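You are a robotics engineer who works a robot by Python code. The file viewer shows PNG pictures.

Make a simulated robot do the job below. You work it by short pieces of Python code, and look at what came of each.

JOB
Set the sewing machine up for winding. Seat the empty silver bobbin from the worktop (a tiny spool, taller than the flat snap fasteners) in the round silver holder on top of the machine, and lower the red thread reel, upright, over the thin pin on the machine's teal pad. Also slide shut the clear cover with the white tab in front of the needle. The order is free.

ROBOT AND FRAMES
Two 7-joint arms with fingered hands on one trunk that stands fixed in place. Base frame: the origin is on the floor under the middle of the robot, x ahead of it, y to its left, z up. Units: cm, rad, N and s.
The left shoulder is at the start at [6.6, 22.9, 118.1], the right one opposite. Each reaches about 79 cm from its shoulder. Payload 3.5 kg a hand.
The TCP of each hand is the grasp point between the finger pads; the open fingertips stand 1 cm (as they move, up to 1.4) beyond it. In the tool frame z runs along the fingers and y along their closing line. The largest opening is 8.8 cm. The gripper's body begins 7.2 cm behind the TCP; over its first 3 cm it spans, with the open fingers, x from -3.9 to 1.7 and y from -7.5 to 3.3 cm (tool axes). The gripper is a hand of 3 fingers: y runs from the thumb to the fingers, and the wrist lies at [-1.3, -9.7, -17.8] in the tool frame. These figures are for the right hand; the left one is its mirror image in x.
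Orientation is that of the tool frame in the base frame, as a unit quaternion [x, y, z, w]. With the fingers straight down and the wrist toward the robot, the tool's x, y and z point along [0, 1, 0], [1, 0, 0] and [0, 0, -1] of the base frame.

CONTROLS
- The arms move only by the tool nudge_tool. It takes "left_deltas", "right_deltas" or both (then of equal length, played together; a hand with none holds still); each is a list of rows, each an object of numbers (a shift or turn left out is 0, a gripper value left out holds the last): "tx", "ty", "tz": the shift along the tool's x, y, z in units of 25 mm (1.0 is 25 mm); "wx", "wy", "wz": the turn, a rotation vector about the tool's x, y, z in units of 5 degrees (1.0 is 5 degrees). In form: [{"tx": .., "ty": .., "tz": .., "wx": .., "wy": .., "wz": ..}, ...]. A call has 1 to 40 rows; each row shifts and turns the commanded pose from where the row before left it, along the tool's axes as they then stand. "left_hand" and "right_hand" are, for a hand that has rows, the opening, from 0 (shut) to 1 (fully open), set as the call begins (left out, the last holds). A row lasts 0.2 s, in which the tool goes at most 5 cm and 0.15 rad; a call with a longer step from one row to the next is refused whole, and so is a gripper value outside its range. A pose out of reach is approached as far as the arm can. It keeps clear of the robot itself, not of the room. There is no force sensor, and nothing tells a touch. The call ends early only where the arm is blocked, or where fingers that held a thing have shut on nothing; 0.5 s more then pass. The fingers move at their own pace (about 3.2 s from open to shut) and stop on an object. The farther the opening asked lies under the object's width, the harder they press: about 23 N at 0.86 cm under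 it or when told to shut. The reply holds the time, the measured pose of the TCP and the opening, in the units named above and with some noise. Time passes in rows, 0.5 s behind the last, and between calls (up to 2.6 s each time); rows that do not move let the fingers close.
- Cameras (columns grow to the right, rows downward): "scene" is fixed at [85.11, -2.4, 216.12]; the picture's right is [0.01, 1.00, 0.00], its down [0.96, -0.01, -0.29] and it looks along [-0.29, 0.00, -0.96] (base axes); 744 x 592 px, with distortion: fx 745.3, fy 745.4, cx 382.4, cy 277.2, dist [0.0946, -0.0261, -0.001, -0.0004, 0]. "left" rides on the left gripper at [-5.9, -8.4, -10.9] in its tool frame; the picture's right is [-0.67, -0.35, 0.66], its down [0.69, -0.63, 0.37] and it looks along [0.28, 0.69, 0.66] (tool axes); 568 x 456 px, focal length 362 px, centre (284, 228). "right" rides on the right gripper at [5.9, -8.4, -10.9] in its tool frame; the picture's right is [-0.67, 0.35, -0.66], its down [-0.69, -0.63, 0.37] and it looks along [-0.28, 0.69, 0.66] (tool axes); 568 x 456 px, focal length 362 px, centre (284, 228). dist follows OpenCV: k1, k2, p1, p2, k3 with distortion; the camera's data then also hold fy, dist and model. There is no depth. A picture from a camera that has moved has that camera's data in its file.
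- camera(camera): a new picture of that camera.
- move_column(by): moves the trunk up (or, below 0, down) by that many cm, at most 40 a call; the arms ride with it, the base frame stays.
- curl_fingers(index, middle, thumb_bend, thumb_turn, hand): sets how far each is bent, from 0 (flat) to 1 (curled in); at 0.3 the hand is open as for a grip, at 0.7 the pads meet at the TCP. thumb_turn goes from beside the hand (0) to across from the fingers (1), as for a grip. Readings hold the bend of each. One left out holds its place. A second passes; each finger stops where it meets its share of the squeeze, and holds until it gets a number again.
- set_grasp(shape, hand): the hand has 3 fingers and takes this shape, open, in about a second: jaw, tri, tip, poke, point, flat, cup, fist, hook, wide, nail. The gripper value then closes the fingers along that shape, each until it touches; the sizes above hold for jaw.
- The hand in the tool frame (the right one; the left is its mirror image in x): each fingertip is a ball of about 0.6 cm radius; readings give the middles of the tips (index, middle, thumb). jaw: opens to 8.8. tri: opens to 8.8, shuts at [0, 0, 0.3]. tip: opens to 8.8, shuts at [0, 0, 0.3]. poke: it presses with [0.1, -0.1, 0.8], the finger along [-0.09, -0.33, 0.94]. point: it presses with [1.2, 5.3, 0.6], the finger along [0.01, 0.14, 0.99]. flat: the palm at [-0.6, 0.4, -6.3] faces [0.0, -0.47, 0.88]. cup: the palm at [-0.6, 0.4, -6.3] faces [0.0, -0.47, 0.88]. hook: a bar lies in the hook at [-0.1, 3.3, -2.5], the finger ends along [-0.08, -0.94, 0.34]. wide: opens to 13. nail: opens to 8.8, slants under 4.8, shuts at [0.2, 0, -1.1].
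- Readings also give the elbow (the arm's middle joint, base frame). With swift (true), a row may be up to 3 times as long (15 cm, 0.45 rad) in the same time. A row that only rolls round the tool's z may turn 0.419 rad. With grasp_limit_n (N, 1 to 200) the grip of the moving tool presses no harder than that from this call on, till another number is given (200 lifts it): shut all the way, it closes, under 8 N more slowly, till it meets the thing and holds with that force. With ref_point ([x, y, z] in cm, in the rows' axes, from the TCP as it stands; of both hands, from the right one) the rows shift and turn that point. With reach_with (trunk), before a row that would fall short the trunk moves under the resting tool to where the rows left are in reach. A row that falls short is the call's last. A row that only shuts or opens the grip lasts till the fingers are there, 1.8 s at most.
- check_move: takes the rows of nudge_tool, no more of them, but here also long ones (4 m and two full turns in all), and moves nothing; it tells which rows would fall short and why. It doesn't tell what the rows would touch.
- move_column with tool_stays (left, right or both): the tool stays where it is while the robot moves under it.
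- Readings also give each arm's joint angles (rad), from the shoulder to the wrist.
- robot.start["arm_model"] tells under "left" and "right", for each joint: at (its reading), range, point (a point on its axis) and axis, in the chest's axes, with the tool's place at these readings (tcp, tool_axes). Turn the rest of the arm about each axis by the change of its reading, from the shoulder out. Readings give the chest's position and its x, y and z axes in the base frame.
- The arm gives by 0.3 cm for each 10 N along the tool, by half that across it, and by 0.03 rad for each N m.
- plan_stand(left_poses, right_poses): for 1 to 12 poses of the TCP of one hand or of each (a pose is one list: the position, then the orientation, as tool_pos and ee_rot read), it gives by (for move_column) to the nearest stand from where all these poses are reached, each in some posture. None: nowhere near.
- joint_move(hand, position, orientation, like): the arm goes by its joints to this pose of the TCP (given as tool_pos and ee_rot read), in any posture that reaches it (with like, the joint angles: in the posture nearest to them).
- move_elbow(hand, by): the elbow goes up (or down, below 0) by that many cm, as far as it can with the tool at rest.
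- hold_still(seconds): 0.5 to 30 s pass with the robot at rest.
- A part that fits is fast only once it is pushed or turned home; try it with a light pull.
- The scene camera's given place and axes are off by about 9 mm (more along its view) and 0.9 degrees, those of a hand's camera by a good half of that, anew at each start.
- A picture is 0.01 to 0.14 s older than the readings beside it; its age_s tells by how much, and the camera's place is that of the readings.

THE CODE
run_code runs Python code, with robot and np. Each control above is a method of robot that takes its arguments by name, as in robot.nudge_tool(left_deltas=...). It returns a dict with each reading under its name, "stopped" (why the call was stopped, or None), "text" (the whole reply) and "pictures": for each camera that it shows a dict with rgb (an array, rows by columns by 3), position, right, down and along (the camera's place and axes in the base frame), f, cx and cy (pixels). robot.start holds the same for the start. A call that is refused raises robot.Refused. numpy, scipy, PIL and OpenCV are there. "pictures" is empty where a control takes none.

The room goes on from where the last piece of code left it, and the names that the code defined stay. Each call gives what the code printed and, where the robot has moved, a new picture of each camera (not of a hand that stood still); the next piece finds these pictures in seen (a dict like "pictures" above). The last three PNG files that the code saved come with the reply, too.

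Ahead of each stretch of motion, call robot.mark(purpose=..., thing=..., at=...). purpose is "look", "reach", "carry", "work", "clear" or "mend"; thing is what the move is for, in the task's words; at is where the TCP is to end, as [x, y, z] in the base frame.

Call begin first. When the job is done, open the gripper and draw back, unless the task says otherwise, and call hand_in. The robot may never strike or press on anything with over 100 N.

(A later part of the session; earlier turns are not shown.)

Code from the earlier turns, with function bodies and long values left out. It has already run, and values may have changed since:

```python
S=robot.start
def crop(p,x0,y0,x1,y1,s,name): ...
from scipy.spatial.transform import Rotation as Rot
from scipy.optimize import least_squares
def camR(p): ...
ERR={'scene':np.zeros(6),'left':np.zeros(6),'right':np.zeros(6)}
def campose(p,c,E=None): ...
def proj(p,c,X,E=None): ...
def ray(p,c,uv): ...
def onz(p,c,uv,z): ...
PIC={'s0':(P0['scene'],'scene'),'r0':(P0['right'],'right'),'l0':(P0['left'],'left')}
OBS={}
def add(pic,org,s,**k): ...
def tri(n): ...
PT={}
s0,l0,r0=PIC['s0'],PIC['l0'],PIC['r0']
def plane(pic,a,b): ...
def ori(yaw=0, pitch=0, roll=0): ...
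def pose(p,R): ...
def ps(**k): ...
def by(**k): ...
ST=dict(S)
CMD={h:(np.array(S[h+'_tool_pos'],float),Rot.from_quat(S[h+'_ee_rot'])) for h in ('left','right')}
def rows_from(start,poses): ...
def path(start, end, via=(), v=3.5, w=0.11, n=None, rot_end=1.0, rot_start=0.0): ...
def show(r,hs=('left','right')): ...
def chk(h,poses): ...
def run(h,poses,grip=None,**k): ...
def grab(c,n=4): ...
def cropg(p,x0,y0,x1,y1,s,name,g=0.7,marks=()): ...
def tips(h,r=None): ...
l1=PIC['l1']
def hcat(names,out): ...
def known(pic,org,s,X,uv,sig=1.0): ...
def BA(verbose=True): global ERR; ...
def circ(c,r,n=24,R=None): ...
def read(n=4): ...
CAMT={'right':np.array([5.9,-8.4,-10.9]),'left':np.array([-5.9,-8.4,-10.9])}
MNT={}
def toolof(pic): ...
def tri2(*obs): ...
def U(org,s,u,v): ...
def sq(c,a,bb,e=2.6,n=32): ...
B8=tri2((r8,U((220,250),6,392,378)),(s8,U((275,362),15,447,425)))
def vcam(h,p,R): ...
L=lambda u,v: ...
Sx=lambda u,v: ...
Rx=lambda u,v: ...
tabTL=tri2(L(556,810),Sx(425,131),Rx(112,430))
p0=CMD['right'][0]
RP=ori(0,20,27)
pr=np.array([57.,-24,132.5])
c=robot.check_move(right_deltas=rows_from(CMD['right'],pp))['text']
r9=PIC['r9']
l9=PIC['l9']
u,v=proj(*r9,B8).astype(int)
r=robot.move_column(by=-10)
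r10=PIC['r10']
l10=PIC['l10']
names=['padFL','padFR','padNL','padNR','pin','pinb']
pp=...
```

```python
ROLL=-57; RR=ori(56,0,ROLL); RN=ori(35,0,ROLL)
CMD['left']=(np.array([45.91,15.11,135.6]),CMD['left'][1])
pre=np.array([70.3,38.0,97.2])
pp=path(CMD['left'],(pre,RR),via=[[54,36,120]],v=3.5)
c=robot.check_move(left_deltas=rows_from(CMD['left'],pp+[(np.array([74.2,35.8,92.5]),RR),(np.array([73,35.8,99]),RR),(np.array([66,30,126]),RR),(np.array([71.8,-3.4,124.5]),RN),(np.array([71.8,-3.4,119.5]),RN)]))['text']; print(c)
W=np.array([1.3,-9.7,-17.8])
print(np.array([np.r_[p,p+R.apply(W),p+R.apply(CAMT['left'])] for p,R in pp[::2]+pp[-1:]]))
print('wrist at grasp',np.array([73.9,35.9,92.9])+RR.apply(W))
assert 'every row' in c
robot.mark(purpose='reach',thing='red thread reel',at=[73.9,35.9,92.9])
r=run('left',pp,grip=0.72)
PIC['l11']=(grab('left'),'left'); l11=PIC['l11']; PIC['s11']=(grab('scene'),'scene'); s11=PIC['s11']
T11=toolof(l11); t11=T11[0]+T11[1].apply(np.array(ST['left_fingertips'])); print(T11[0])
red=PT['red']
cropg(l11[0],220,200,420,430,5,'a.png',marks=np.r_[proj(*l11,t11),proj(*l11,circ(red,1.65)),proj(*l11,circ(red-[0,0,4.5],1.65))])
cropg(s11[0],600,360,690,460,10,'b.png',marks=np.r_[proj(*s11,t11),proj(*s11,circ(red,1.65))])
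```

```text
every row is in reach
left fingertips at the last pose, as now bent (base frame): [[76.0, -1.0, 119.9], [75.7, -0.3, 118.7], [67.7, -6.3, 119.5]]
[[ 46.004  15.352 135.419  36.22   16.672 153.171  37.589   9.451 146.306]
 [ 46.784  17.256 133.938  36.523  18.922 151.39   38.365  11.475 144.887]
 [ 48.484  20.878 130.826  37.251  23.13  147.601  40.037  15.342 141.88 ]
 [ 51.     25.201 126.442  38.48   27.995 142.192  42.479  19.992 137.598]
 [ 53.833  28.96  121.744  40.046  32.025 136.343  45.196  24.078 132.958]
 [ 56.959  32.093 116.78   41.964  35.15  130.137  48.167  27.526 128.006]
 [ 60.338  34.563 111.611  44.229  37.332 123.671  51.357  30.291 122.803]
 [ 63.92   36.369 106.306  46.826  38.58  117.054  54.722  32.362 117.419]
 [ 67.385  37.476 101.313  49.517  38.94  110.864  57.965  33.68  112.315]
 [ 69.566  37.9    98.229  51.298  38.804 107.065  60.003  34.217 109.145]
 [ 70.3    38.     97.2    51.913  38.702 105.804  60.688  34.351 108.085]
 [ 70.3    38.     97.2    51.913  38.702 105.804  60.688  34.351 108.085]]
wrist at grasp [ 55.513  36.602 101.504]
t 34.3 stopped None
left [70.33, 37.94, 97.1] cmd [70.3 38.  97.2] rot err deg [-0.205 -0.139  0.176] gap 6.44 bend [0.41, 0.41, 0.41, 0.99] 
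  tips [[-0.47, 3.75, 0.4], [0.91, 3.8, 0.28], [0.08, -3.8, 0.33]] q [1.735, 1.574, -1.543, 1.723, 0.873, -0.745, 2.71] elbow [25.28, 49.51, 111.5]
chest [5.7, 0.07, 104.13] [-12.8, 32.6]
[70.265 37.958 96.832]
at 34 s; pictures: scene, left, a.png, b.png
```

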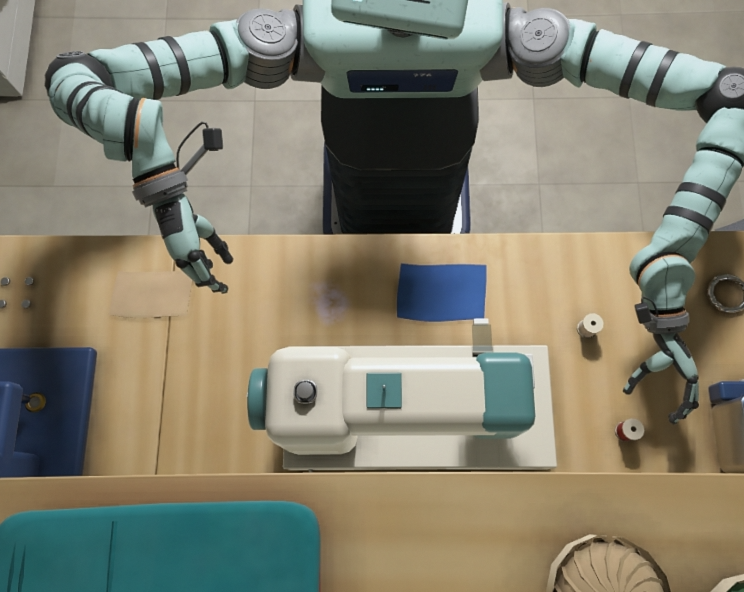

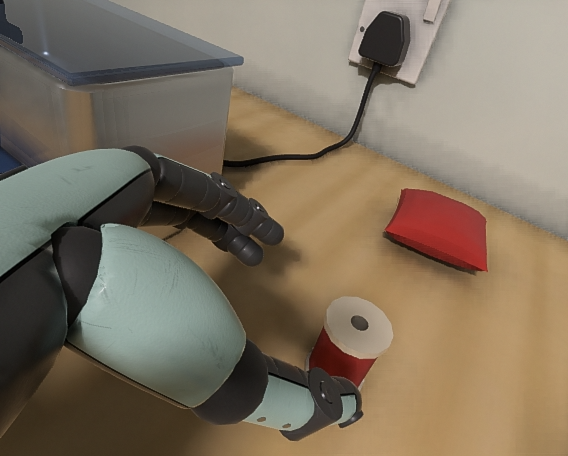

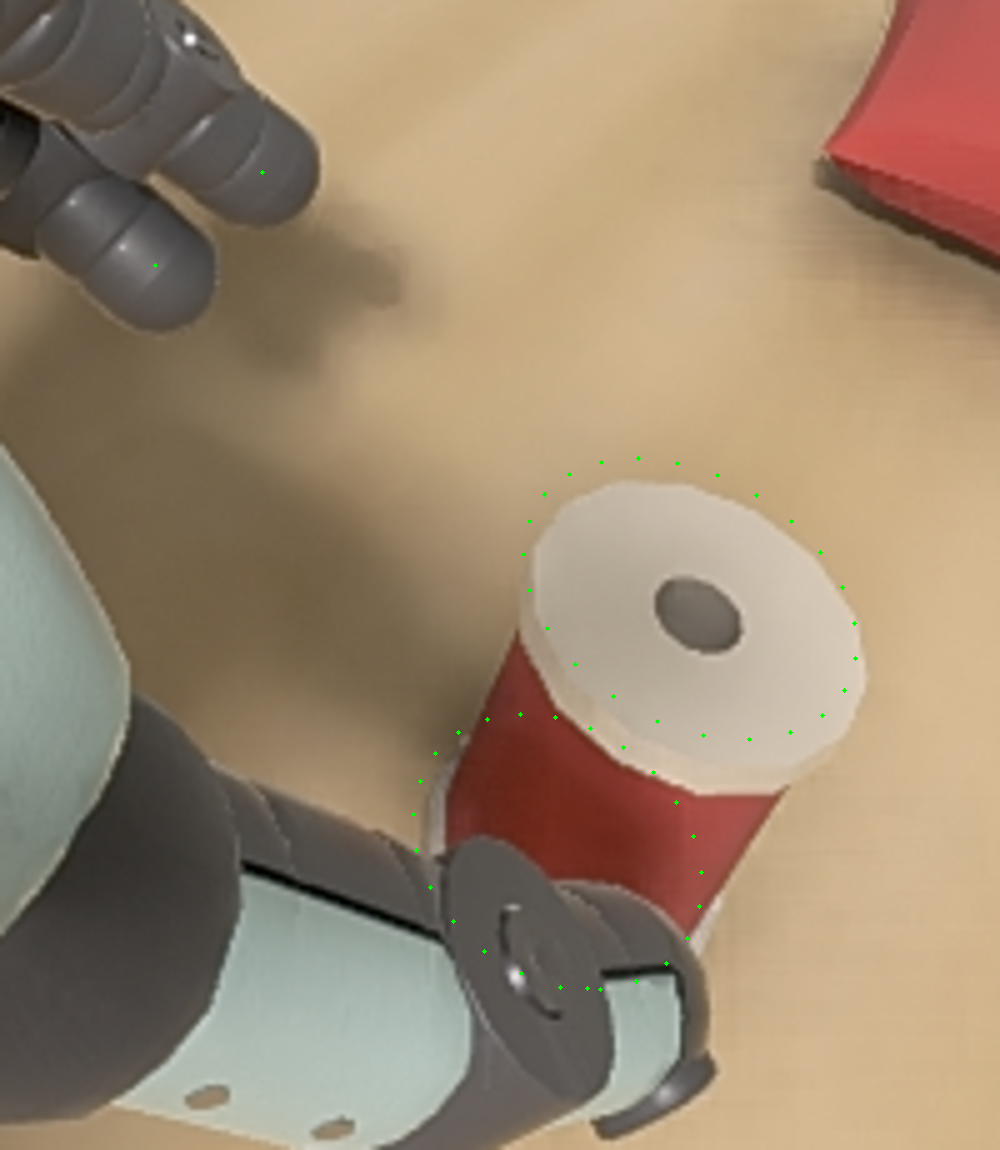

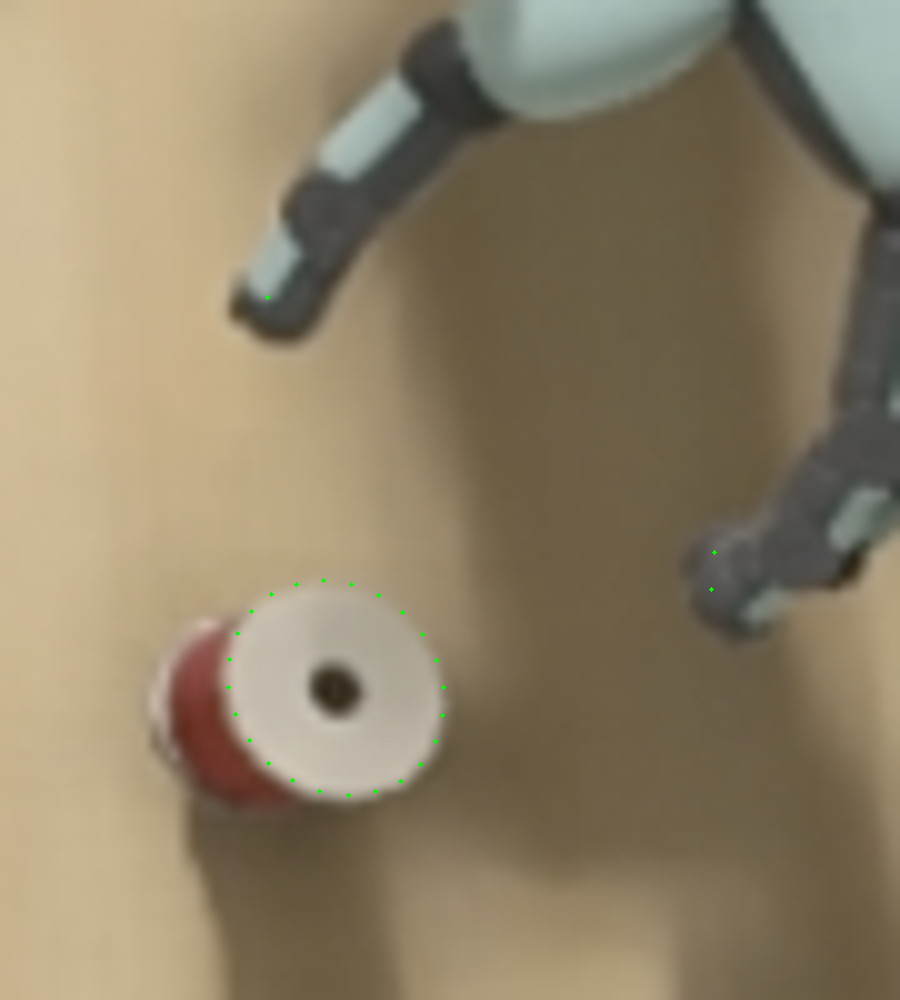

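```python
for h in CAMT: MNT[h]=(CAMT[h],MNT[h][1])
print(toolof(l11)[0],ST['left_tool_pos'],toolof(l10)[0],toolof(l0)[0],toolof(l1)[0],toolof(l9)[0])
def tipsof(pic,ft): T=toolof(PIC[pic]); return T[0]+T[1].apply(np.array(ft))
KN=[]
tl=tipsof('l0',S['left_fingertips']); tr=tipsof('r0',S['right_fingertips'])
ta=tipsof('r1',[[-0.04,2.78,0.36],[-0.73,-0.25,-3.96],[0.02,-2.82,0.28]]); tb=tipsof('r2',[[0.02,2.6,0.29],[-0.63,-0.36,-3.9],[0.01,-2.6,0.18]]); t11=tipsof('l11',ST['left_fingertips'])
t8=tipsof('r8',[[-0.02,2.3,0.32],[-0.72,-0.31,-4.0],[0.02,-2.35,0.32]])
known('l0',(190,160),8,tl[0],(578,455),1.5); known('l0',(190,160),8,tl[1],(438,622),1.5)
known('r0',(280,180),8,tr[0],(272,412),1.5); known('r0',(280,180),8,tr[1],(405,560),1.5)
known('r1',(220,220),5,ta[0],(435,240),1.5); known('r1',(220,220),5,ta[2],(197,778),2)
known('s1',(20,220),8,ta[0],(378,470),.7); known('s1',(20,220),8,ta[2],(636,331),.7)
known('s0',(535,20),6,tl[0],(135,775),1.3); known('s0',(535,20),6,tl[1],(217,778),1.3); known('s0',(535,20),6,tl[2],(124,254),1.3)
known('s0',(225,0),6,tr[0],(293,258),1.3); known('s0',(225,0),6,tr[1],(217,262),1.3)
known('r2',(220,240),6,tb[0],(508,188),1.5); known('s2',(55,260),12,tb[0],(222,536),.7); known('s2',(55,260),12,tb[2],(566,354),.7)
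known('r8',(220,250),6,t8[0],(503,146),1.5); known('s8',(275,362),15,t8[0],(240,648),.8); known('s8',(275,362),15,t8[2],(626,222),.8)
known('l11',(220,200),5,t11[0],(261,168),1.5); known('l11',(220,200),5,t11[1],(159,273),1.5); known('l11',(220,200),5,t11[2],(618,985),2.5)
known('s11',(600,360),10,t11[2],(285,308),.7); known('s11',(600,360),10,t11[0],(733,600),.8)
add('l11',(220,200),5,red=(698,615)); OBS.pop(('red','s0')); add('s11',(600,360),10,red=(336,690)); add('l10',(290,290),14,red=(202,242))
add('r10',(30,105),7,padNL=(86,298),padFL=(369,236),padFR=(668,385),padNR=(426,467),pin=(431,116),pinb=(399,334),bob2=(1163,598))
add('l10',(395,15),9,padFL=(79,405),padFR=(365,96),padNR=(630,195),padNL=(310,528),pin=(234,122),pinb=(328,296))
add('r8',(220,250),6,bob2=(392,378)); add('s8',(275,362),15,bob2=(447,425)); add('r8',(0,280),5,padFR=(393,279))
add('r5',(0,310),6,padFR=(308,125),padNR=(288,710))
def BA(verbose=True):
    global ERR,DP
    names=sorted({n for n,_ in OBS if sum(1 for m,_ in OBS if m==n)>1})
    cs=['scene','left','right']; hp=sorted({p for _,p in OBS if p[0]!='s'}); o=18+6*len(hp)
    x0=np.concatenate([ERR[c] for c in cs]+[np.zeros(6*len(hp))]+[tri(n) for n in names])
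    def un(x): return {c:x[6*i:6*i+6] for i,c in enumerate(cs)},{p:x[18+6*i:24+6*i] for i,p in enumerate(hp)},{n:x[o+3*i:o+3+3*i] for i,n in enumerate(names)}
    def pj(pic,X,E,D): c=PIC[pic][1]; return proj(*PIC[pic],X,{c:E[c]+D.get(pic,0)})
    def f(x):
        E,D,X=un(x); r=[]
        for (n,pic),uv in OBS.items():
            if n in X: r.append((pj(pic,X[n],E,D)-uv)/(0.3 if pic[0]=='s' else 0.5))
        for pic,Y,uv,sg in KN: r.append((proj(*PIC[pic],Y,E)-uv)/sg)
        r.append(E['scene']/np.array([.7,.7,1.2,.012,.012,.012]))
        for c in ['left','right']: r.append(E[c]/np.array([.4,.4,.6,.007,.007,.007]))
        for p in hp: r.append(D[p]/np.array([.07]*3+[.002]*3))
        return np.concatenate(r)
    s=least_squares(f,x0); E,DP,X=un(s.x); ERR=E; PT.update(X)
    if verbose:
        print('cost',s.cost)
        for c in cs: print(c,E[c][:3],np.degrees(E[c][3:]))
        for p in hp: print(p,DP[p][:3],np.degrees(DP[p][3:]))
        for n in names: print(n,X[n],[(pic,np.round(pj(pic,X[n],E,DP)-uv,1).tolist()) for (m,pic),uv in OBS.items() if m==n])
        print([(pic,np.round(proj(*PIC[pic],Y)-uv,1).tolist()) for pic,Y,uv,sg in KN])
BA()
red=tri2((l11,OBS[('red','l11')]),(s11,OBS[('red','s11')]))
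cropg(l11[0],290,280,410,410,8,'a.png',marks=np.r_[proj(*l11,circ(red,1.65)),proj(*l11,circ(red,.42)),proj(*l11,circ(red-[0,0,4.4],1.65))])
```

```text
[70.239 37.903 97.124] [70.33, 37.94, 97.1] [ 45.831  14.904 135.681] [ 46.03  14.92 145.52] [ 45.904  14.882 145.517] [ 46.001  14.942 145.509]
cost 28.342776669717477
scene [-0.651  0.75   1.27 ] [ 0.    -0.457 -0.232]
left [ 0.003 -0.042  1.014] [0.071 0.029 0.23 ]
right [-0.554 -0.872 -0.395] [-0.349  0.018 -0.03 ]
l0 [0.012 0.027 0.007] [-0.044 -0.021  0.051]
l10 [-0.02  -0.021  0.028] [ 0.031 -0.01  -0.069]
l11 [ 0.016  0.026 -0.01 ] [-0.023  0.015  0.001]
r0 [-0.007  0.023 -0.005] [-0.057 -0.016  0.001]
r1 [-0.021  0.007 -0.029] [ 0.009 -0.042  0.01 ]
r10 [0.039 0.005 0.036] [-0.009  0.091  0.043]
r2 [ 0.001  0.032 -0.003] [-0.047  0.019 -0.001]
r5 [-0.014 -0.007 -0.014] [ 0.004 -0.019  0.007]
r8 [-0.027 -0.006 -0.01 ] [ 0.004 -0.037 -0.053]
bedFL [79.787 22.873 95.789] [('s0', [-0.0, 0.0]), ('l0', [-0.1, 0.1])]
bedNL [61.015 22.807 96.198] [('s0', [-0.1, 0.0]), ('l0', [-0.3, 0.2])]
blFL [55.247 13.826 89.469] [('r0', [0.0, -0.0]), ('l0', [-0.0, 0.0])]
blFR [54.738 -1.168 89.68 ] [('s0', [-0.0, 0.0]), ('r0', [-0.0, -0.0])]
blNL [45.342 14.569 89.869] [('s0', [-0.0, -0.0]), ('l0', [-0.0, 0.0])]
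blNR [45.01  -0.42  89.725] [('s0', [-0.0, 0.0]), ('r0', [-0.0, -0.0])]
bob [ 51.468 -53.275  90.86 ] [('s1', [0.2, 0.0]), ('r1', [0.2, 0.2]), ('r2', [-0.0, -0.2])]
bob2 [ 71.326 -13.592 118.63 ] [('r10', [-0.3, 0.4]), ('r8', [-0.1, -0.3]), ('s8', [-0.0, -0.2])]
brass [ 68.995 -59.093  93.368] [('r1', [0.2, -0.1]), ('r2', [-0.0, 0.0]), ('s0', [0.1, 0.0])]
holder [ 71.367 -13.614 117.504] [('s0', [-0.1, -0.1]), ('r0', [-0.0, 0.2]), ('l0', [-0.3, 0.0])]
padFL [ 73.442  -1.159 117.148] [('s0', [-0.1, 0.0]), ('r0', [-0.1, -0.4]), ('l0', [-0.1, 0.0]), ('r10', [-0.0, 0.1]), ('l10', [0.2, 0.0])]
padFR [ 73.439  -5.668 117.172] [('s0', [0.1, 0.2]), ('r0', [0.7, 0.4]), ('l0', [0.0, -0.2]), ('r10', [0.0, -0.1]), ('l10', [-0.0, 0.0]), ('r8', [-0.0, 0.3]), ('r5', [-0.1, -0.1])]
padNL [ 68.951  -1.124 117.113] [('s0', [-0.2, -0.1]), ('r0', [-0.3, -0.1]), ('l0', [-0.2, 0.2]), ('r10', [0.1, 0.0]), ('l10', [-0.3, 0.0])]
padNR [ 68.941  -5.664 117.142] [('s0', [0.2, -0.0]), ('r0', [0.3, 0.2]), ('l0', [0.4, 0.0]), ('r10', [0.2, 0.1]), ('l10', [-0.4, -0.0]), ('r5', [0.0, 0.0])]
pin [ 71.142  -3.401 120.164] [('s0', [0.0, 0.2]), ('r0', [0.1, -0.3]), ('l0', [0.4, 0.1]), ('r10', [-0.2, -0.1]), ('l10', [0.1, -0.1])]
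pinb [ 71.252  -3.408 117.3  ] [('r0', [-0.7, 0.2]), ('l0', [-0.1, 0.0]), ('r10', [0.3, -0.3]), ('l10', [0.1, -0.0])]
plNL [65.582 16.417 95.848] [('r0', [0.0, -0.0]), ('l0', [-0.0, 0.0])]
plNR [65.532  8.486 95.974] [('r0', [0.0, -0.0]), ('l0', [0.0, 0.0])]
red [73.941 35.593 94.368] [('l0', [-0.1, -0.1]), ('l11', [0.0, 0.1]), ('s11', [0.2, -0.0]), ('l10', [0.3, -0.1])]
tan [ 54.002 -50.235  89.924] [('s1', [-0.4, 0.0]), ('r1', [-0.3, -0.0]), ('r2', [-0.0, 0.3])]
w1 [ 66.727 -75.314  90.053] [('r1', [-0.3, -0.2]), ('r2', [0.3, 0.2])]
w2 [ 66.437 -94.833  89.881] [('r1', [0.1, 0.1]), ('r2', [-0.1, -0.1])]
white [56.923 30.905 94.42 ] [('s0', [0.1, -0.0]), ('l0', [0.3, -0.3])]
[('l0', [0.6, -0.3]), ('l0', [0.3, -0.7]), ('r0', [0.1, 0.3]), ('r0', [0.1, -1.4]), ('r1', [-0.7, 0.5]), ('r1', [0.7, -1.1]), ('s1', [0.1, -0.4]), ('s1', [0.3, 0.1]), ('s0', [-0.3, 0.4]), ('s0', [-0.0, 0.9]), ('s0', [0.3, 0.6]), ('s0', [0.0, -0.7]), ('s0', [0.6, -0.2]), ('r2', [0.7, -1.4]), ('s2', [0.1, 0.4]), ('s2', [0.2, -0.0]), ('r8', [-0.4, 0.9]), ('s8', [0.1, -0.6]), ('s8', [-0.4, 1.0]), ('l11', [1.0, 0.5]), ('l11', [-0.3, -1.8]), ('l11', [-3.4, 2.8]), ('s11', [-0.1, -0.3]), ('s11', [-0.3, -0.1])]
[73.951 35.602 94.369] [array([0.4, 0.6]), array([0.2, 0. ])]
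at 34 s; pictures: a.png
```

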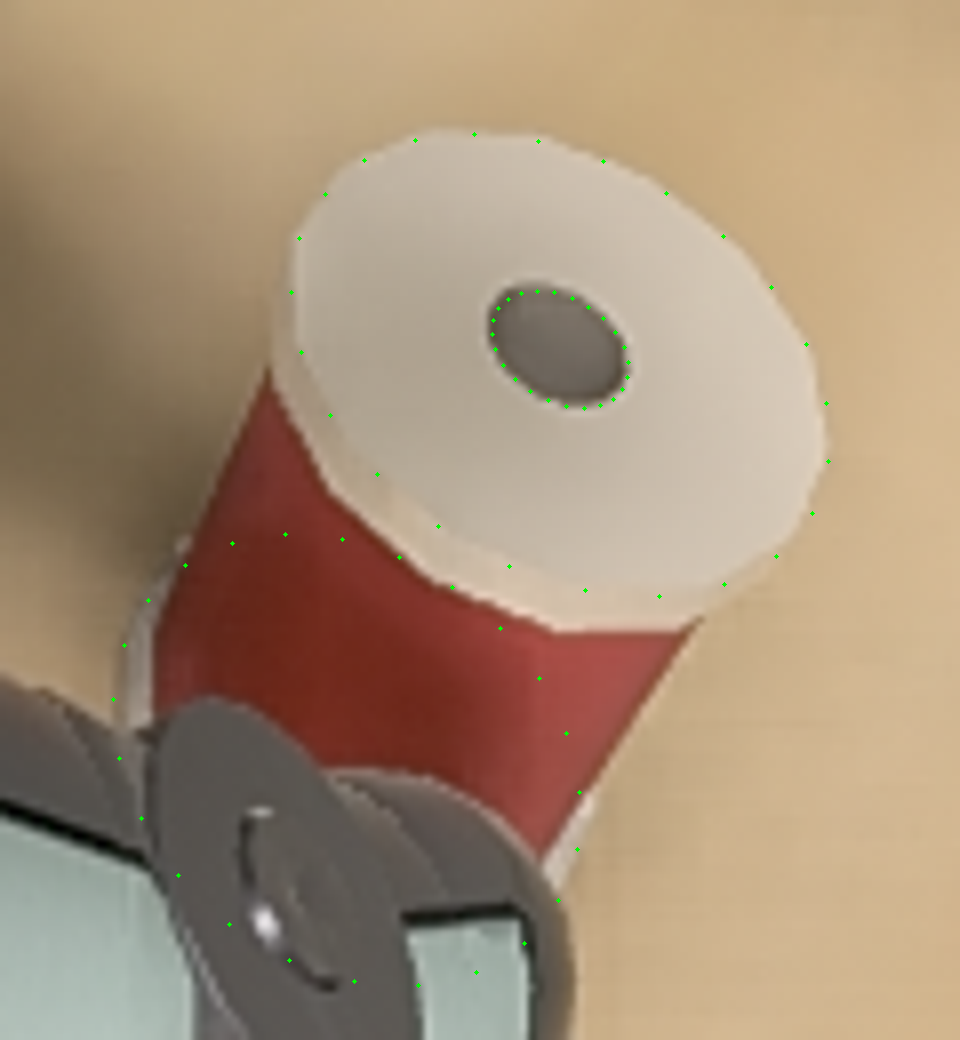

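```python
g=np.array([0.08,0,0.35]); tgt=np.array([red[0],red[1],92.8])-RR.apply(g)+[0.02,0.07,0.08]
robot.mark(purpose='reach',thing='red thread reel',at=tgt.tolist())
r=run('left',path(CMD['left'],(tgt,RR),n=6),grip=0.6)
PIC['l12']=(grab('left'),'left'); l12=PIC['l12']; PIC['s12']=(grab('scene'),'scene'); s12=PIC['s12']
T12=toolof(l12); t12=tipsof('l12',ST['left_fingertips']); print(T12[0],t12)
cropg(l12[0],200,200,380,430,5,'a.png',marks=np.r_[proj(*l12,t12),proj(*l12,circ(red,1.65)),proj(*l12,circ(red,.43,12)),proj(*l12,circ(red-[0,0,4.4],1.65))])
cropg(s12[0],590,380,680,470,10,'b.png',marks=np.r_[proj(*s12,t12),proj(*s12,circ(red,1.65))])
```

```text
t 35.9 stopped None
left [73.65, 35.75, 93.03] cmd [73.764 35.812 93.138] rot err deg [-0.22  -0.029  0.011] gap 5.33 bend [0.46, 0.46, 0.46, 0.99] 
  tips [[-0.48, 3.17, 0.34], [0.91, 3.14, 0.27], [0.03, -3.36, 0.29]] q [1.653, 1.414, -1.517, 1.592, 0.761, -0.74, 2.798] elbow [29.28, 47.77, 108.92]
chest [5.72, 0.07, 104.13] [-12.8, 32.6]
[73.572 35.639 93.146] [[75.796 37.964 93.356]
 [75.103 38.391 92.226]
 [71.884 32.725 92.972]]
at 36 s; pictures: scene, left, a.png, b.png
```

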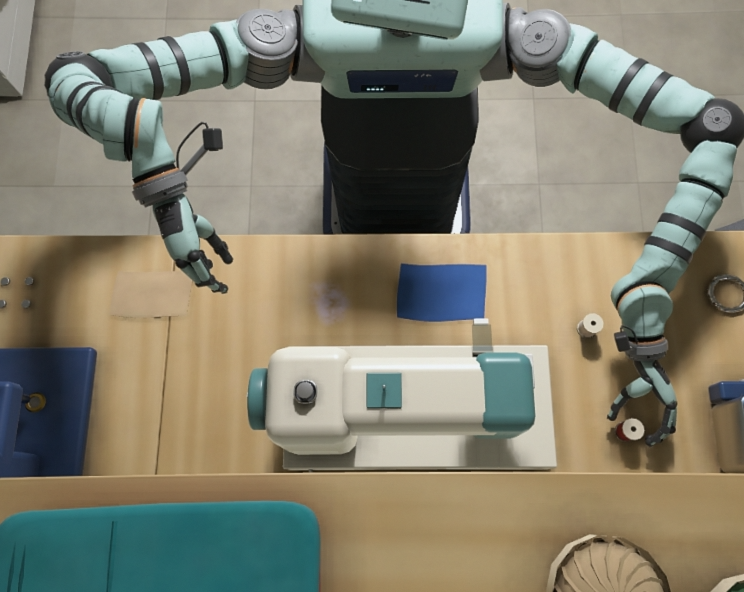

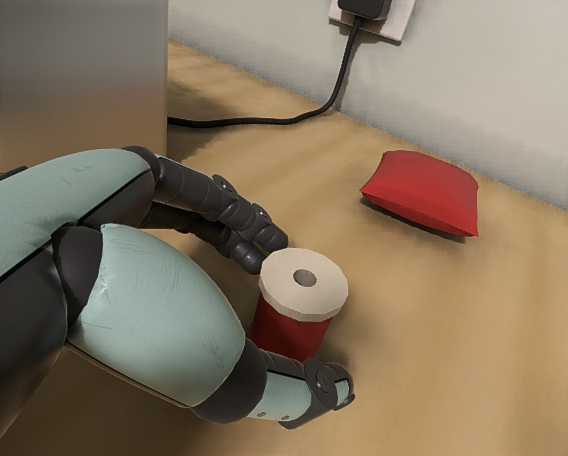

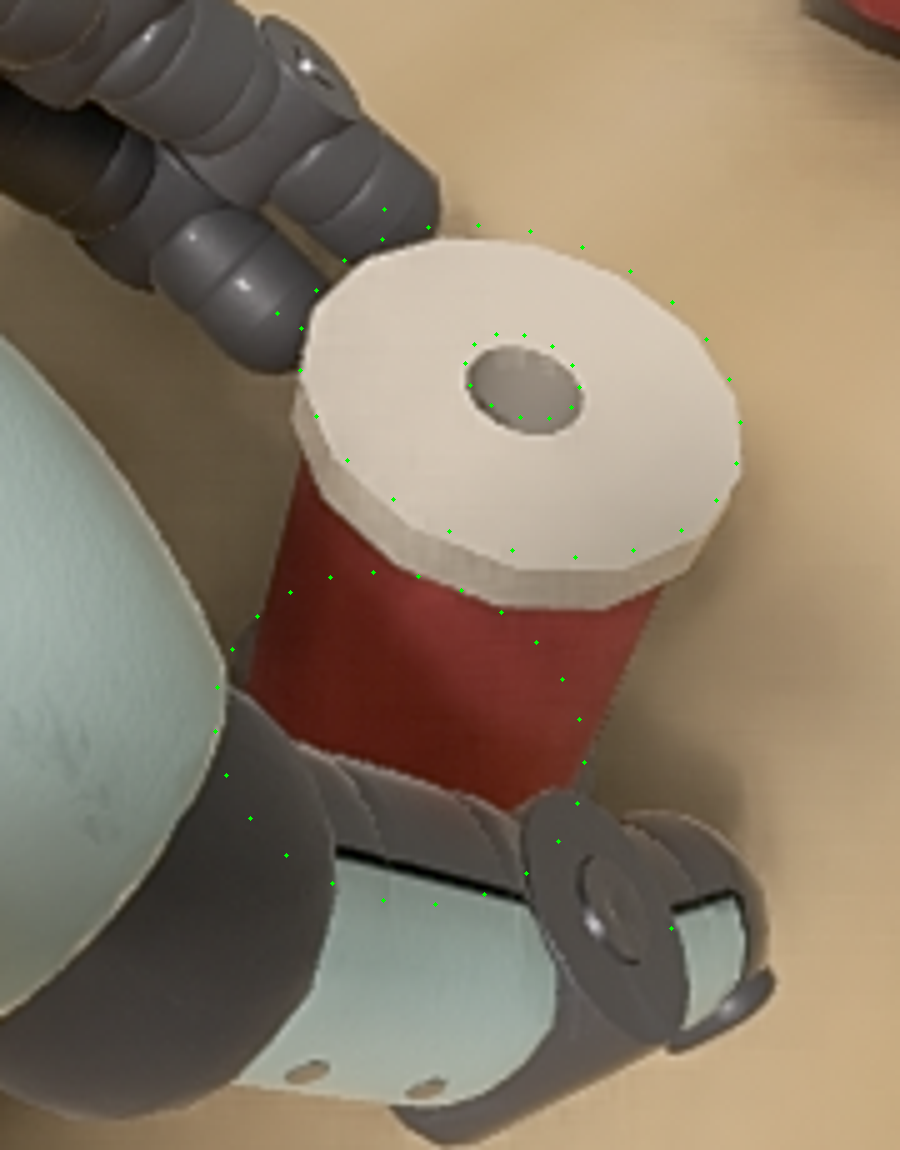

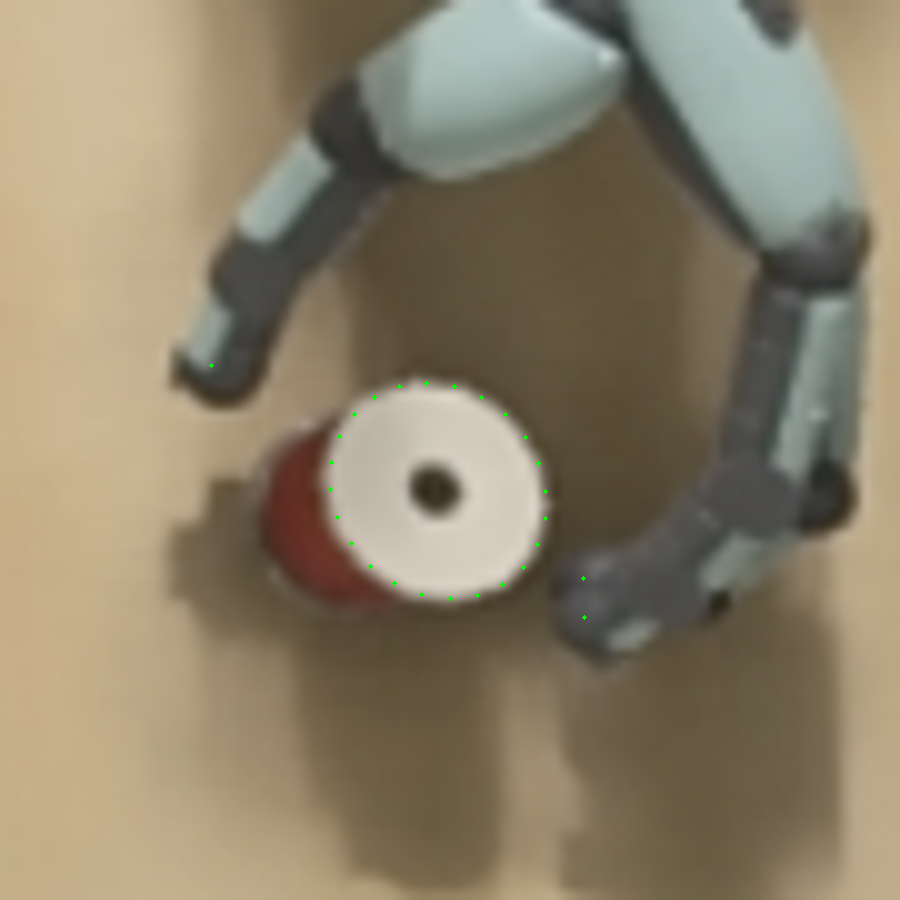

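```python
p0=CMD['left'][0]+[0.07,0.06,0]
r=run('left',[(p0,RR)]*3,grip=0,grasp_limit_n=7)
PIC['l13']=(grab('left'),'left'); l13=PIC['l13']; PIC['s13']=(grab('scene'),'scene'); s13=PIC['s13']
T13=toolof(l13); t13=tipsof('l13',ST['left_fingertips']); print(T13[0],t13)
cropg(l13[0],200,200,380,430,5,'a.png',marks=np.r_[proj(*l13,t13),proj(*l13,circ(red,1.65)),proj(*l13,circ(red,.43,12)),proj(*l13,circ(red-[0,0,4.4],1.65))])
cropg(s13[0],590,380,680,470,10,'b.png',marks=np.r_[proj(*s13,t13),proj(*s13,circ(red,1.65))])
```

```text
t 38.0 stopped None
left [73.73, 35.74, 93.25] cmd [73.834 35.872 93.138] rot err deg [-0.153 -0.155  0.08 ] gap 2.36 bend [0.61, 0.61, 0.57, 1.0] 
  tips [[-0.5, 1.58, 0.32], [0.96, 1.57, 0.26], [-0.03, -2.1, 0.3]] q [1.653, 1.415, -1.517, 1.588, 0.763, -0.737, 2.793] elbow [29.27, 47.81, 109.01]
chest [5.72, 0.07, 104.13] [-12.8, 32.6]
[73.613 35.809 93.187] [[74.942 36.821 93.427]
 [74.234 37.278 92.234]
 [72.665 33.916 93.058]]
at 38 s; pictures: scene, left, a.png, b.png
```

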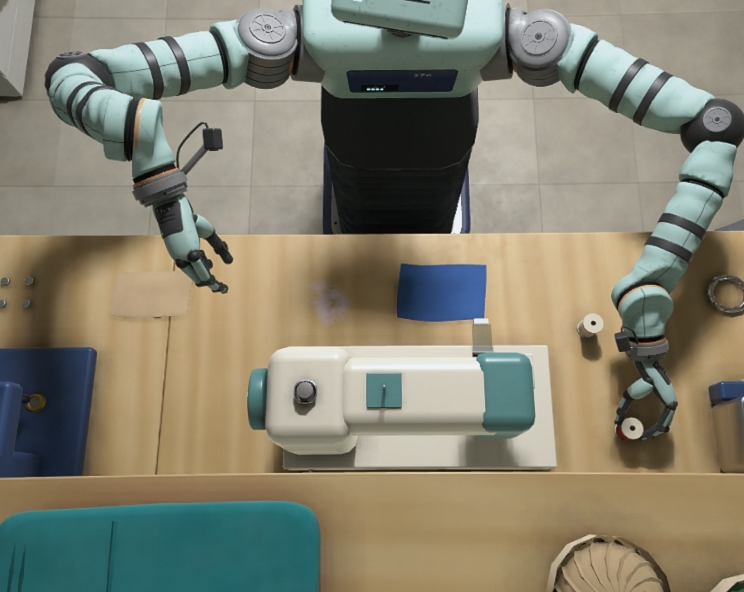

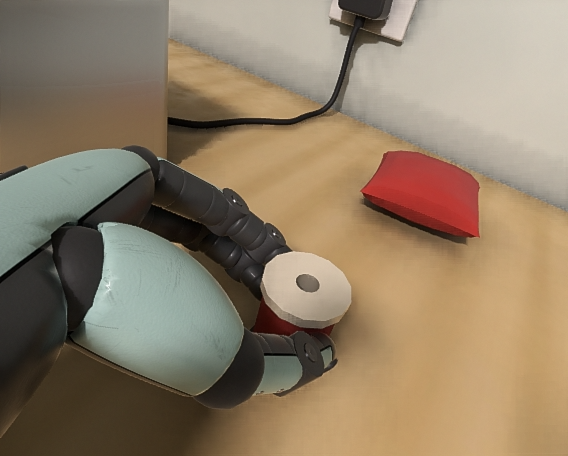

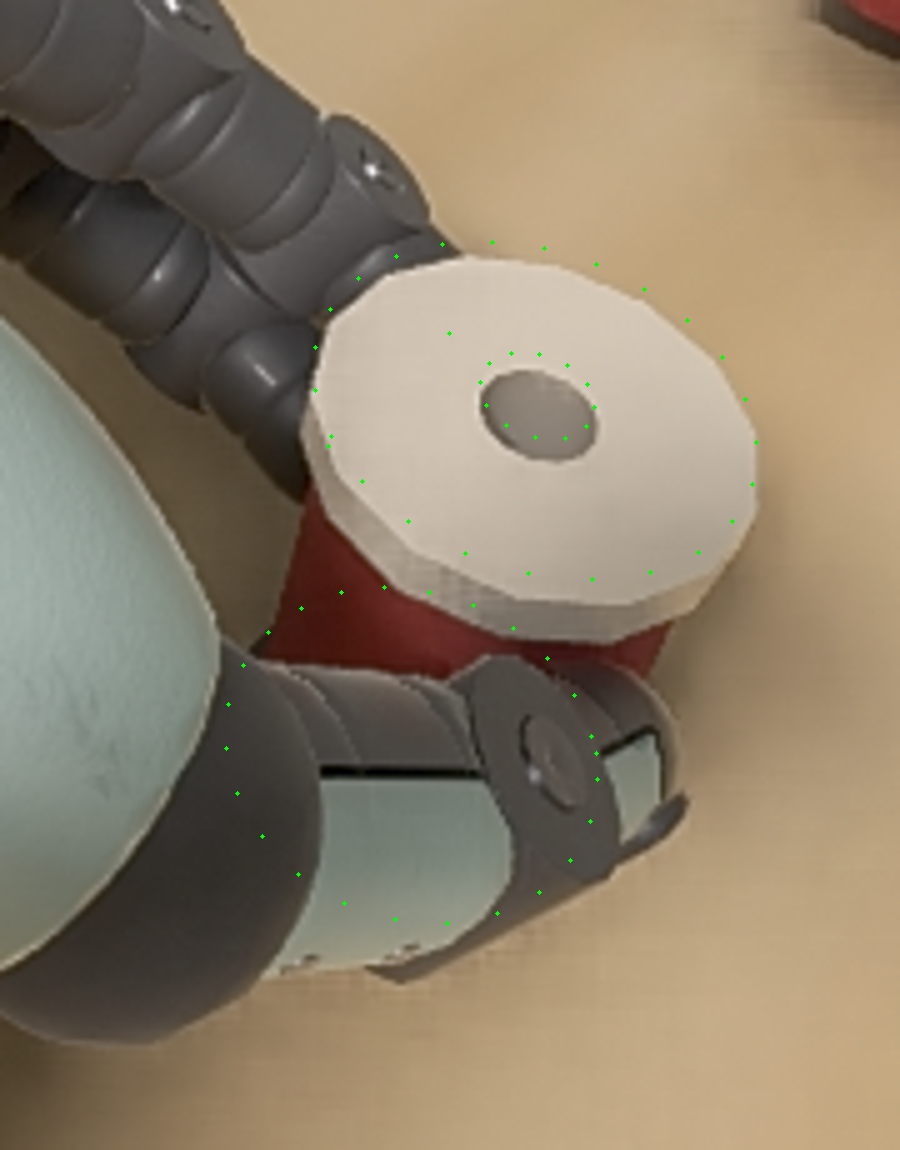

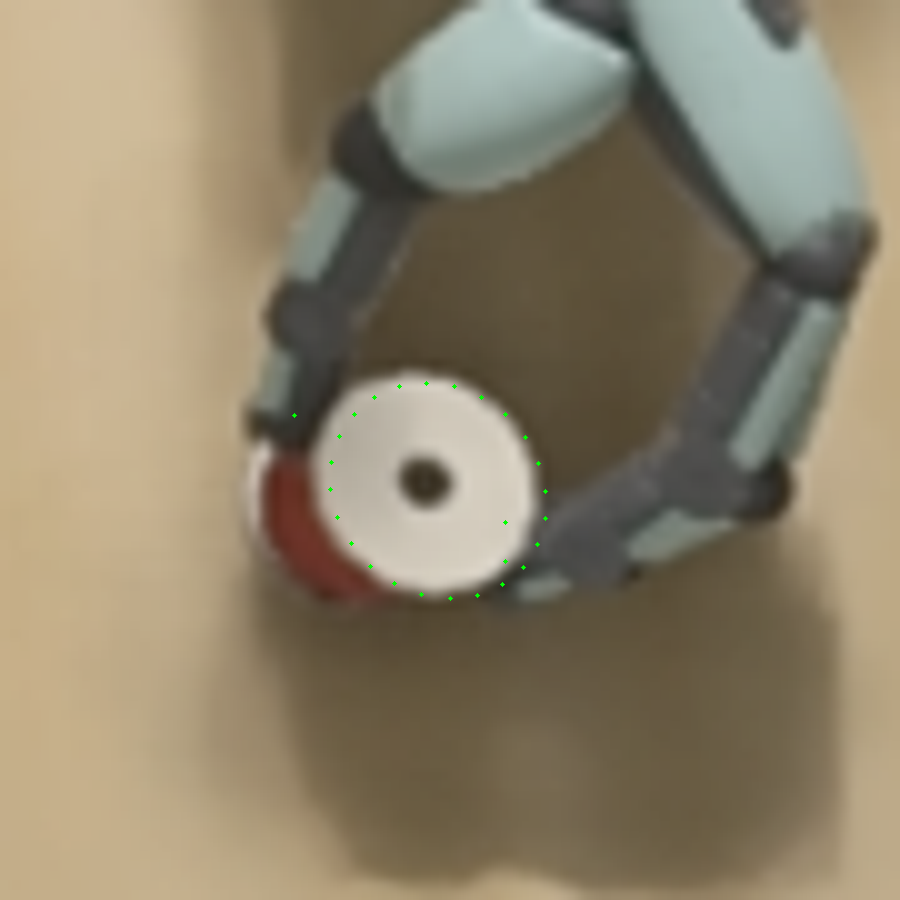

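```python
pin=np.array([71.18,-3.40,120.18])
e=np.array([pin[0],pin[1],124.3])-RN.apply([0.08,-0.25,0.33]); print(e)
p0=CMD['left'][0]
pp=path(CMD['left'],(e,RN),via=[p0+[0,0,16],[70,37,133],[69,22,130],e+[0,4,2]],v=3.0)
print(np.array([p for p,_ in pp])[::2])
c=robot.check_move(left_deltas=rows_from(CMD['left'],pp))['text']; print(len(pp),c)
assert 'every row' in c and all(p[2]>123 or p[1]>25 for p,_ in pp)
robot.mark(purpose='carry',thing='red thread reel',at=[float(e[0]),float(e[1]),120.4])
r=run('left',pp)
def snap(i,cs='lrs'):
    out=[]
    for c in cs:
        n={'l':'left','r':'right','s':'scene'}[c]; PIC[c+str(i)]=(grab(n),n); out.append(PIC[c+str(i)])
    return out
l14,r14,s14=snap(14)
cropg(l14[0],230,220,380,400,6,'a.png')
cropg(r14[0],40,40,160,180,8,'b.png')
cropg(s14[0],350,350,420,420,13,'c.png')
```

```text
[ 71.251  -3.066 124.547]
[[ 73.834  35.872  93.332]
 [ 73.817  35.875  94.882]
 [ 73.718  35.878  97.981]
 [ 73.443  35.793 102.622]
 [ 72.945  35.368 108.397]
 [ 72.317  34.311 114.074]
 [ 71.614  32.184 119.422]
 [ 70.957  28.496 123.823]
 [ 70.532  23.395 126.508]
 [ 70.399  17.691 127.543]
 [ 70.491  11.883 127.509]
 [ 70.738   6.117 126.823]
 [ 71.006   1.561 125.935]
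 [ 71.189  -1.433 125.153]
 [ 71.25   -2.89  124.63 ]]
30 every row is in reach
left fingertips at the last pose, as now bent (base frame): [[72.8, -2.6, 124.9], [72.4, -2.0, 123.7], [69.6, -4.5, 124.5]]
t 44.8 stopped None
left [71.12, -3.05, 124.63] cmd [ 71.251  -3.066 124.547] rot err deg [-0.156 -0.377  0.295] gap 2.36 bend [0.61, 0.61, 0.57, 1.0] 
  tips [[-0.5, 1.58, 0.32], [0.96, 1.57, 0.26], [-0.03, -2.1, 0.3]] q [2.435, 0.681, -1.48, 1.044, 1.677, -1.203, 2.367] elbow [35.72, 24.74, 123.51]
chest [5.81, -0.11, 104.25] [-12.8, 32.6]
at 45 s; pictures: scene, left, a.png, b.png, c.png
```

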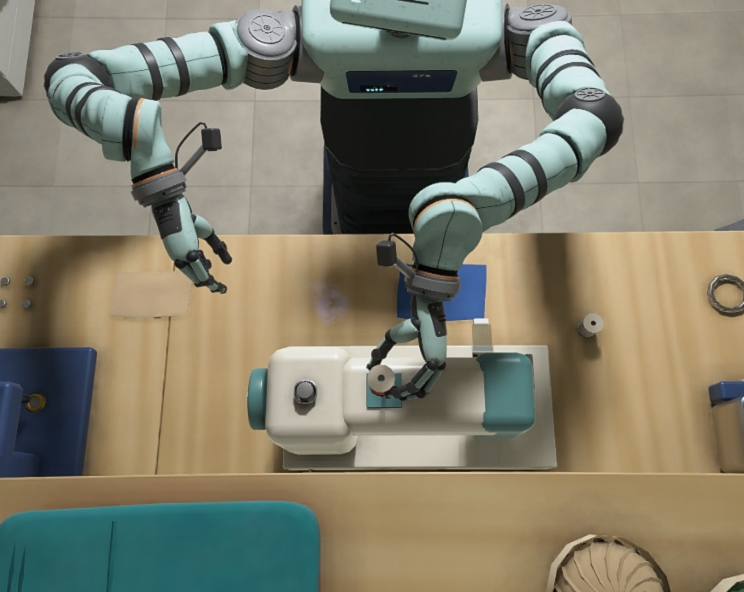

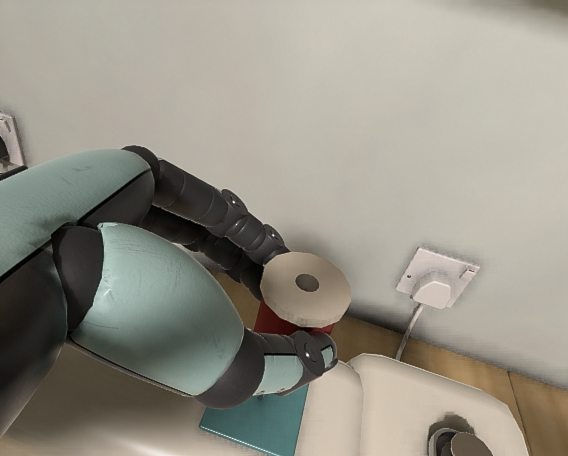

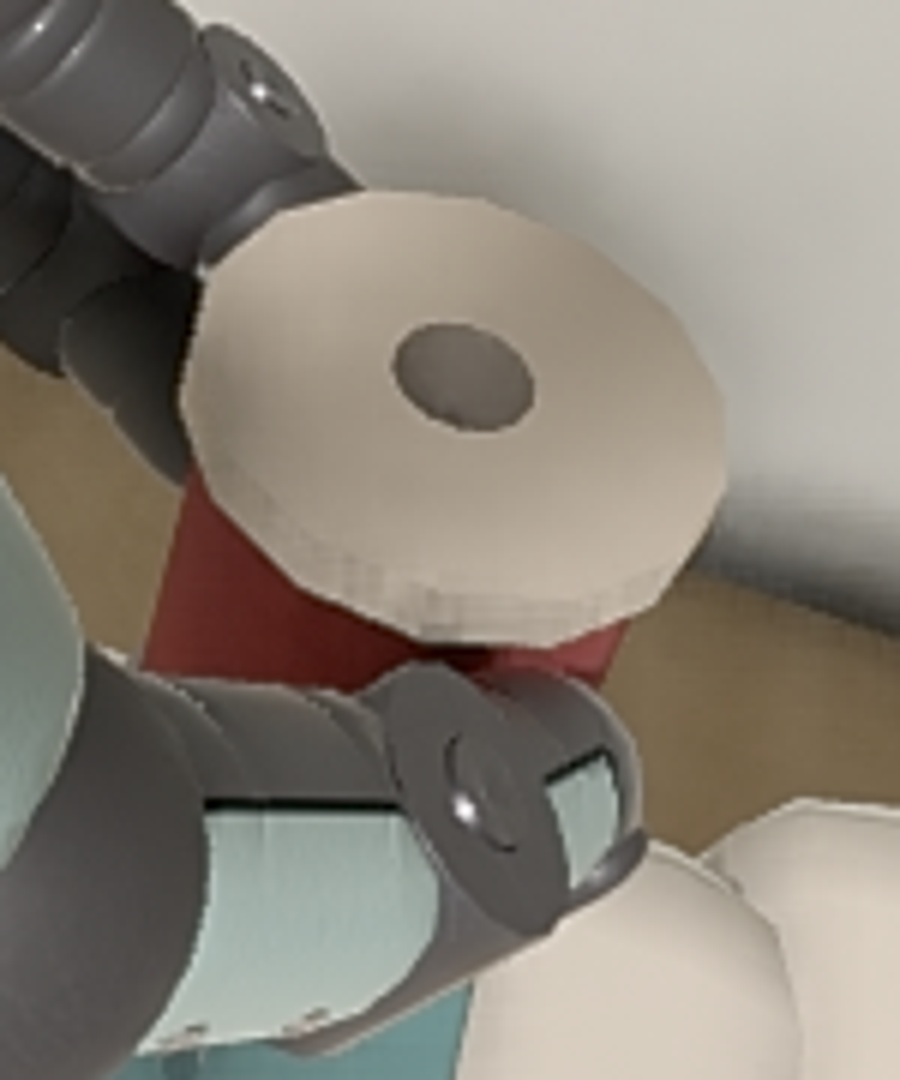

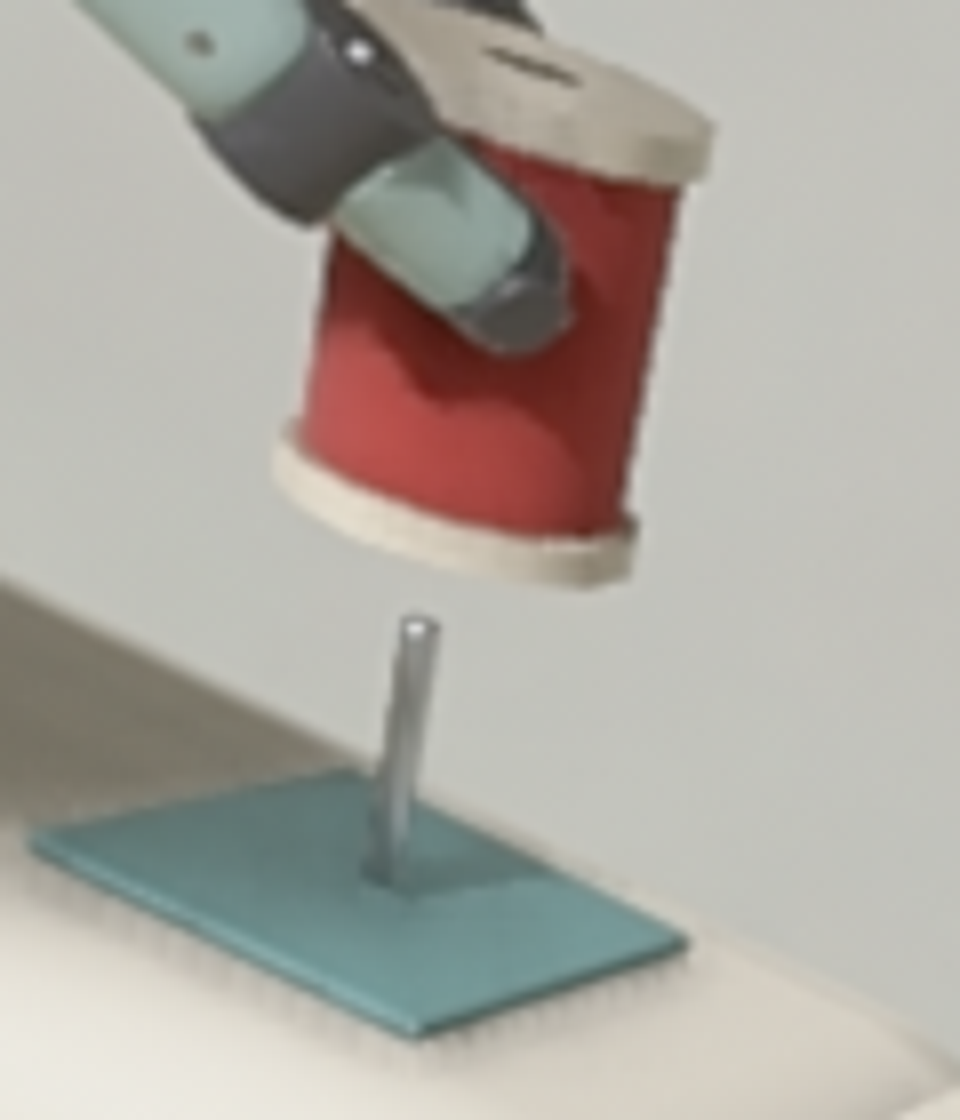

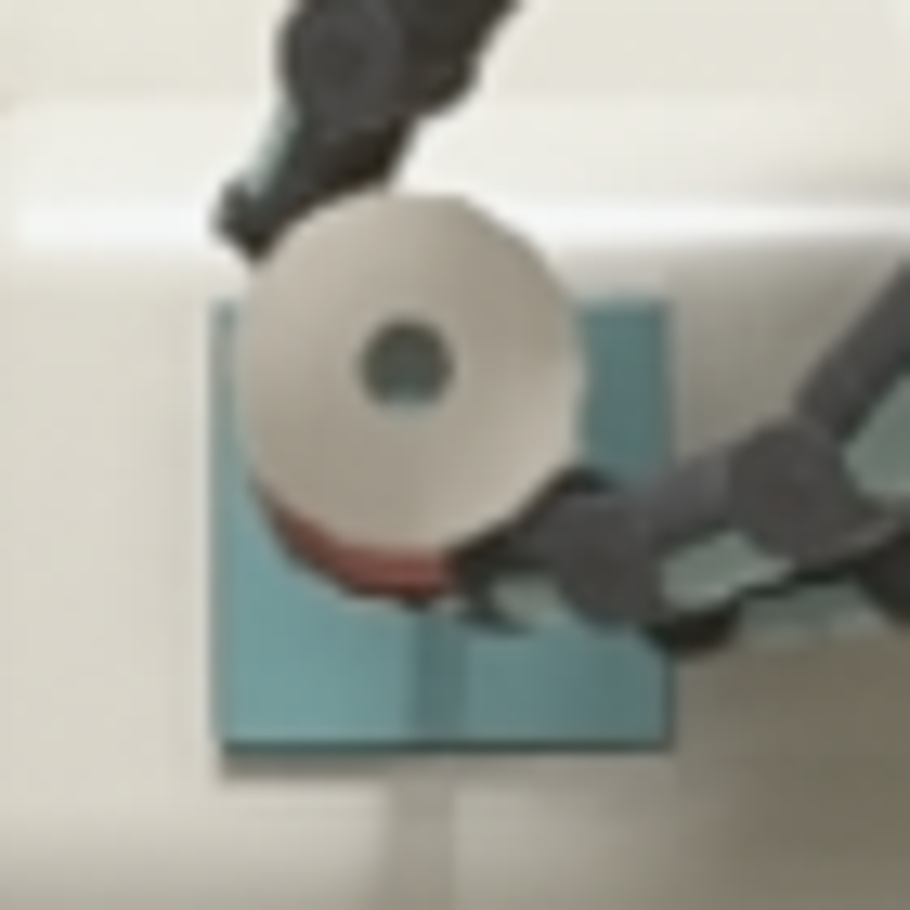

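```python
def register(pic,obs):
    p,c=pic
    def mk(d):
        R=camR(p); Rn=R@Rot.from_rotvec(d[3:]).as_matrix(); q=dict(p); q['position']=p['position']+R@d[:3]; q['right'],q['down'],q['along']=Rn.T; return (q,c)
    s=least_squares(lambda d:np.concatenate([(proj(*mk(d),X)-uv)/.3 for X,uv in obs]+[d/np.array([.1]*3+[.003]*3)]),np.zeros(6))
    print('reg',s.x[:3],np.degrees(s.x[3:]),[np.round(proj(*mk(s.x),X)-uv,1).tolist() for X,uv in obs]); return mk(s.x)
ur=lambda u,v:U((40,40),8,u,v); us=lambda u,v:U((350,350),13,u,v); ul=lambda u,v:U((230,220),6,u,v)
r14r=register(r14,[(PT['pin'],ur(420,626)),(PT['padNL'],ur(26,838)),(PT['padFL'],ur(352,766)),(PT['padFR'],ur(691,935)),(PT['padNR'],ur(416,1030))])
print('pad centre',np.mean([PT[k] for k in ('padFL','padFR','padNL','padNR')],0),PT['pin'])
top=tri2((r14r,ur(533,68)),(s14,us(406,365)))
top3=tri2((r14r,ur(533,68)),(s14,us(406,365)),(l14,ul(464,375)))
def reelmarks(pic,top,ax,H=4.5):
    ax=np.array(ax)/np.linalg.norm(ax); Rr=Rot.align_vectors([ax],[[0,0,1]])[0]
    return np.r_[proj(*pic,circ(top,1.67,24,Rr)),proj(*pic,circ(top,.43,10,Rr)),proj(*pic,circ(top-H*ax,1.67,24,Rr)),proj(*pic,circ(top-H*ax,.43,10,Rr)),proj(*pic,circ(top-H/2*ax,1.5,24,Rr))]
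cropg(l14[0],230,220,380,400,6,'a.png',marks=reelmarks(l14,top3,[0,0,1]))
cropg(r14[0],60,30,140,130,11,'b.png',marks=reelmarks(r14r,top,[0,0,1]))
cropg(s14[0],360,358,410,412,18,'c.png',marks=np.r_[reelmarks(s14,top,[0,0,1])[:68],[proj(*s14,PT['pin'])]])
```

```text
reg [-0.064  0.038 -0.084] [-0.057 -0.154 -0.051] [[-0.2, -0.0], [-0.0, -0.2], [-0.1, 0.1], [0.4, 0.1], [-0.0, 0.1]]
pad centre [ 71.193  -3.404 117.144] [ 71.142  -3.401 120.164]
[ 71.034  -3.728 125.891] [array([-0.3, -0.1]), array([-0.2,  0.1])]
[ 71.049  -3.701 125.895] [array([-0.5, -0.3]), array([0.1, 0.2]), array([0.9, 0.6])]
at 45 s; pictures: a.png, b.png, c.png
```

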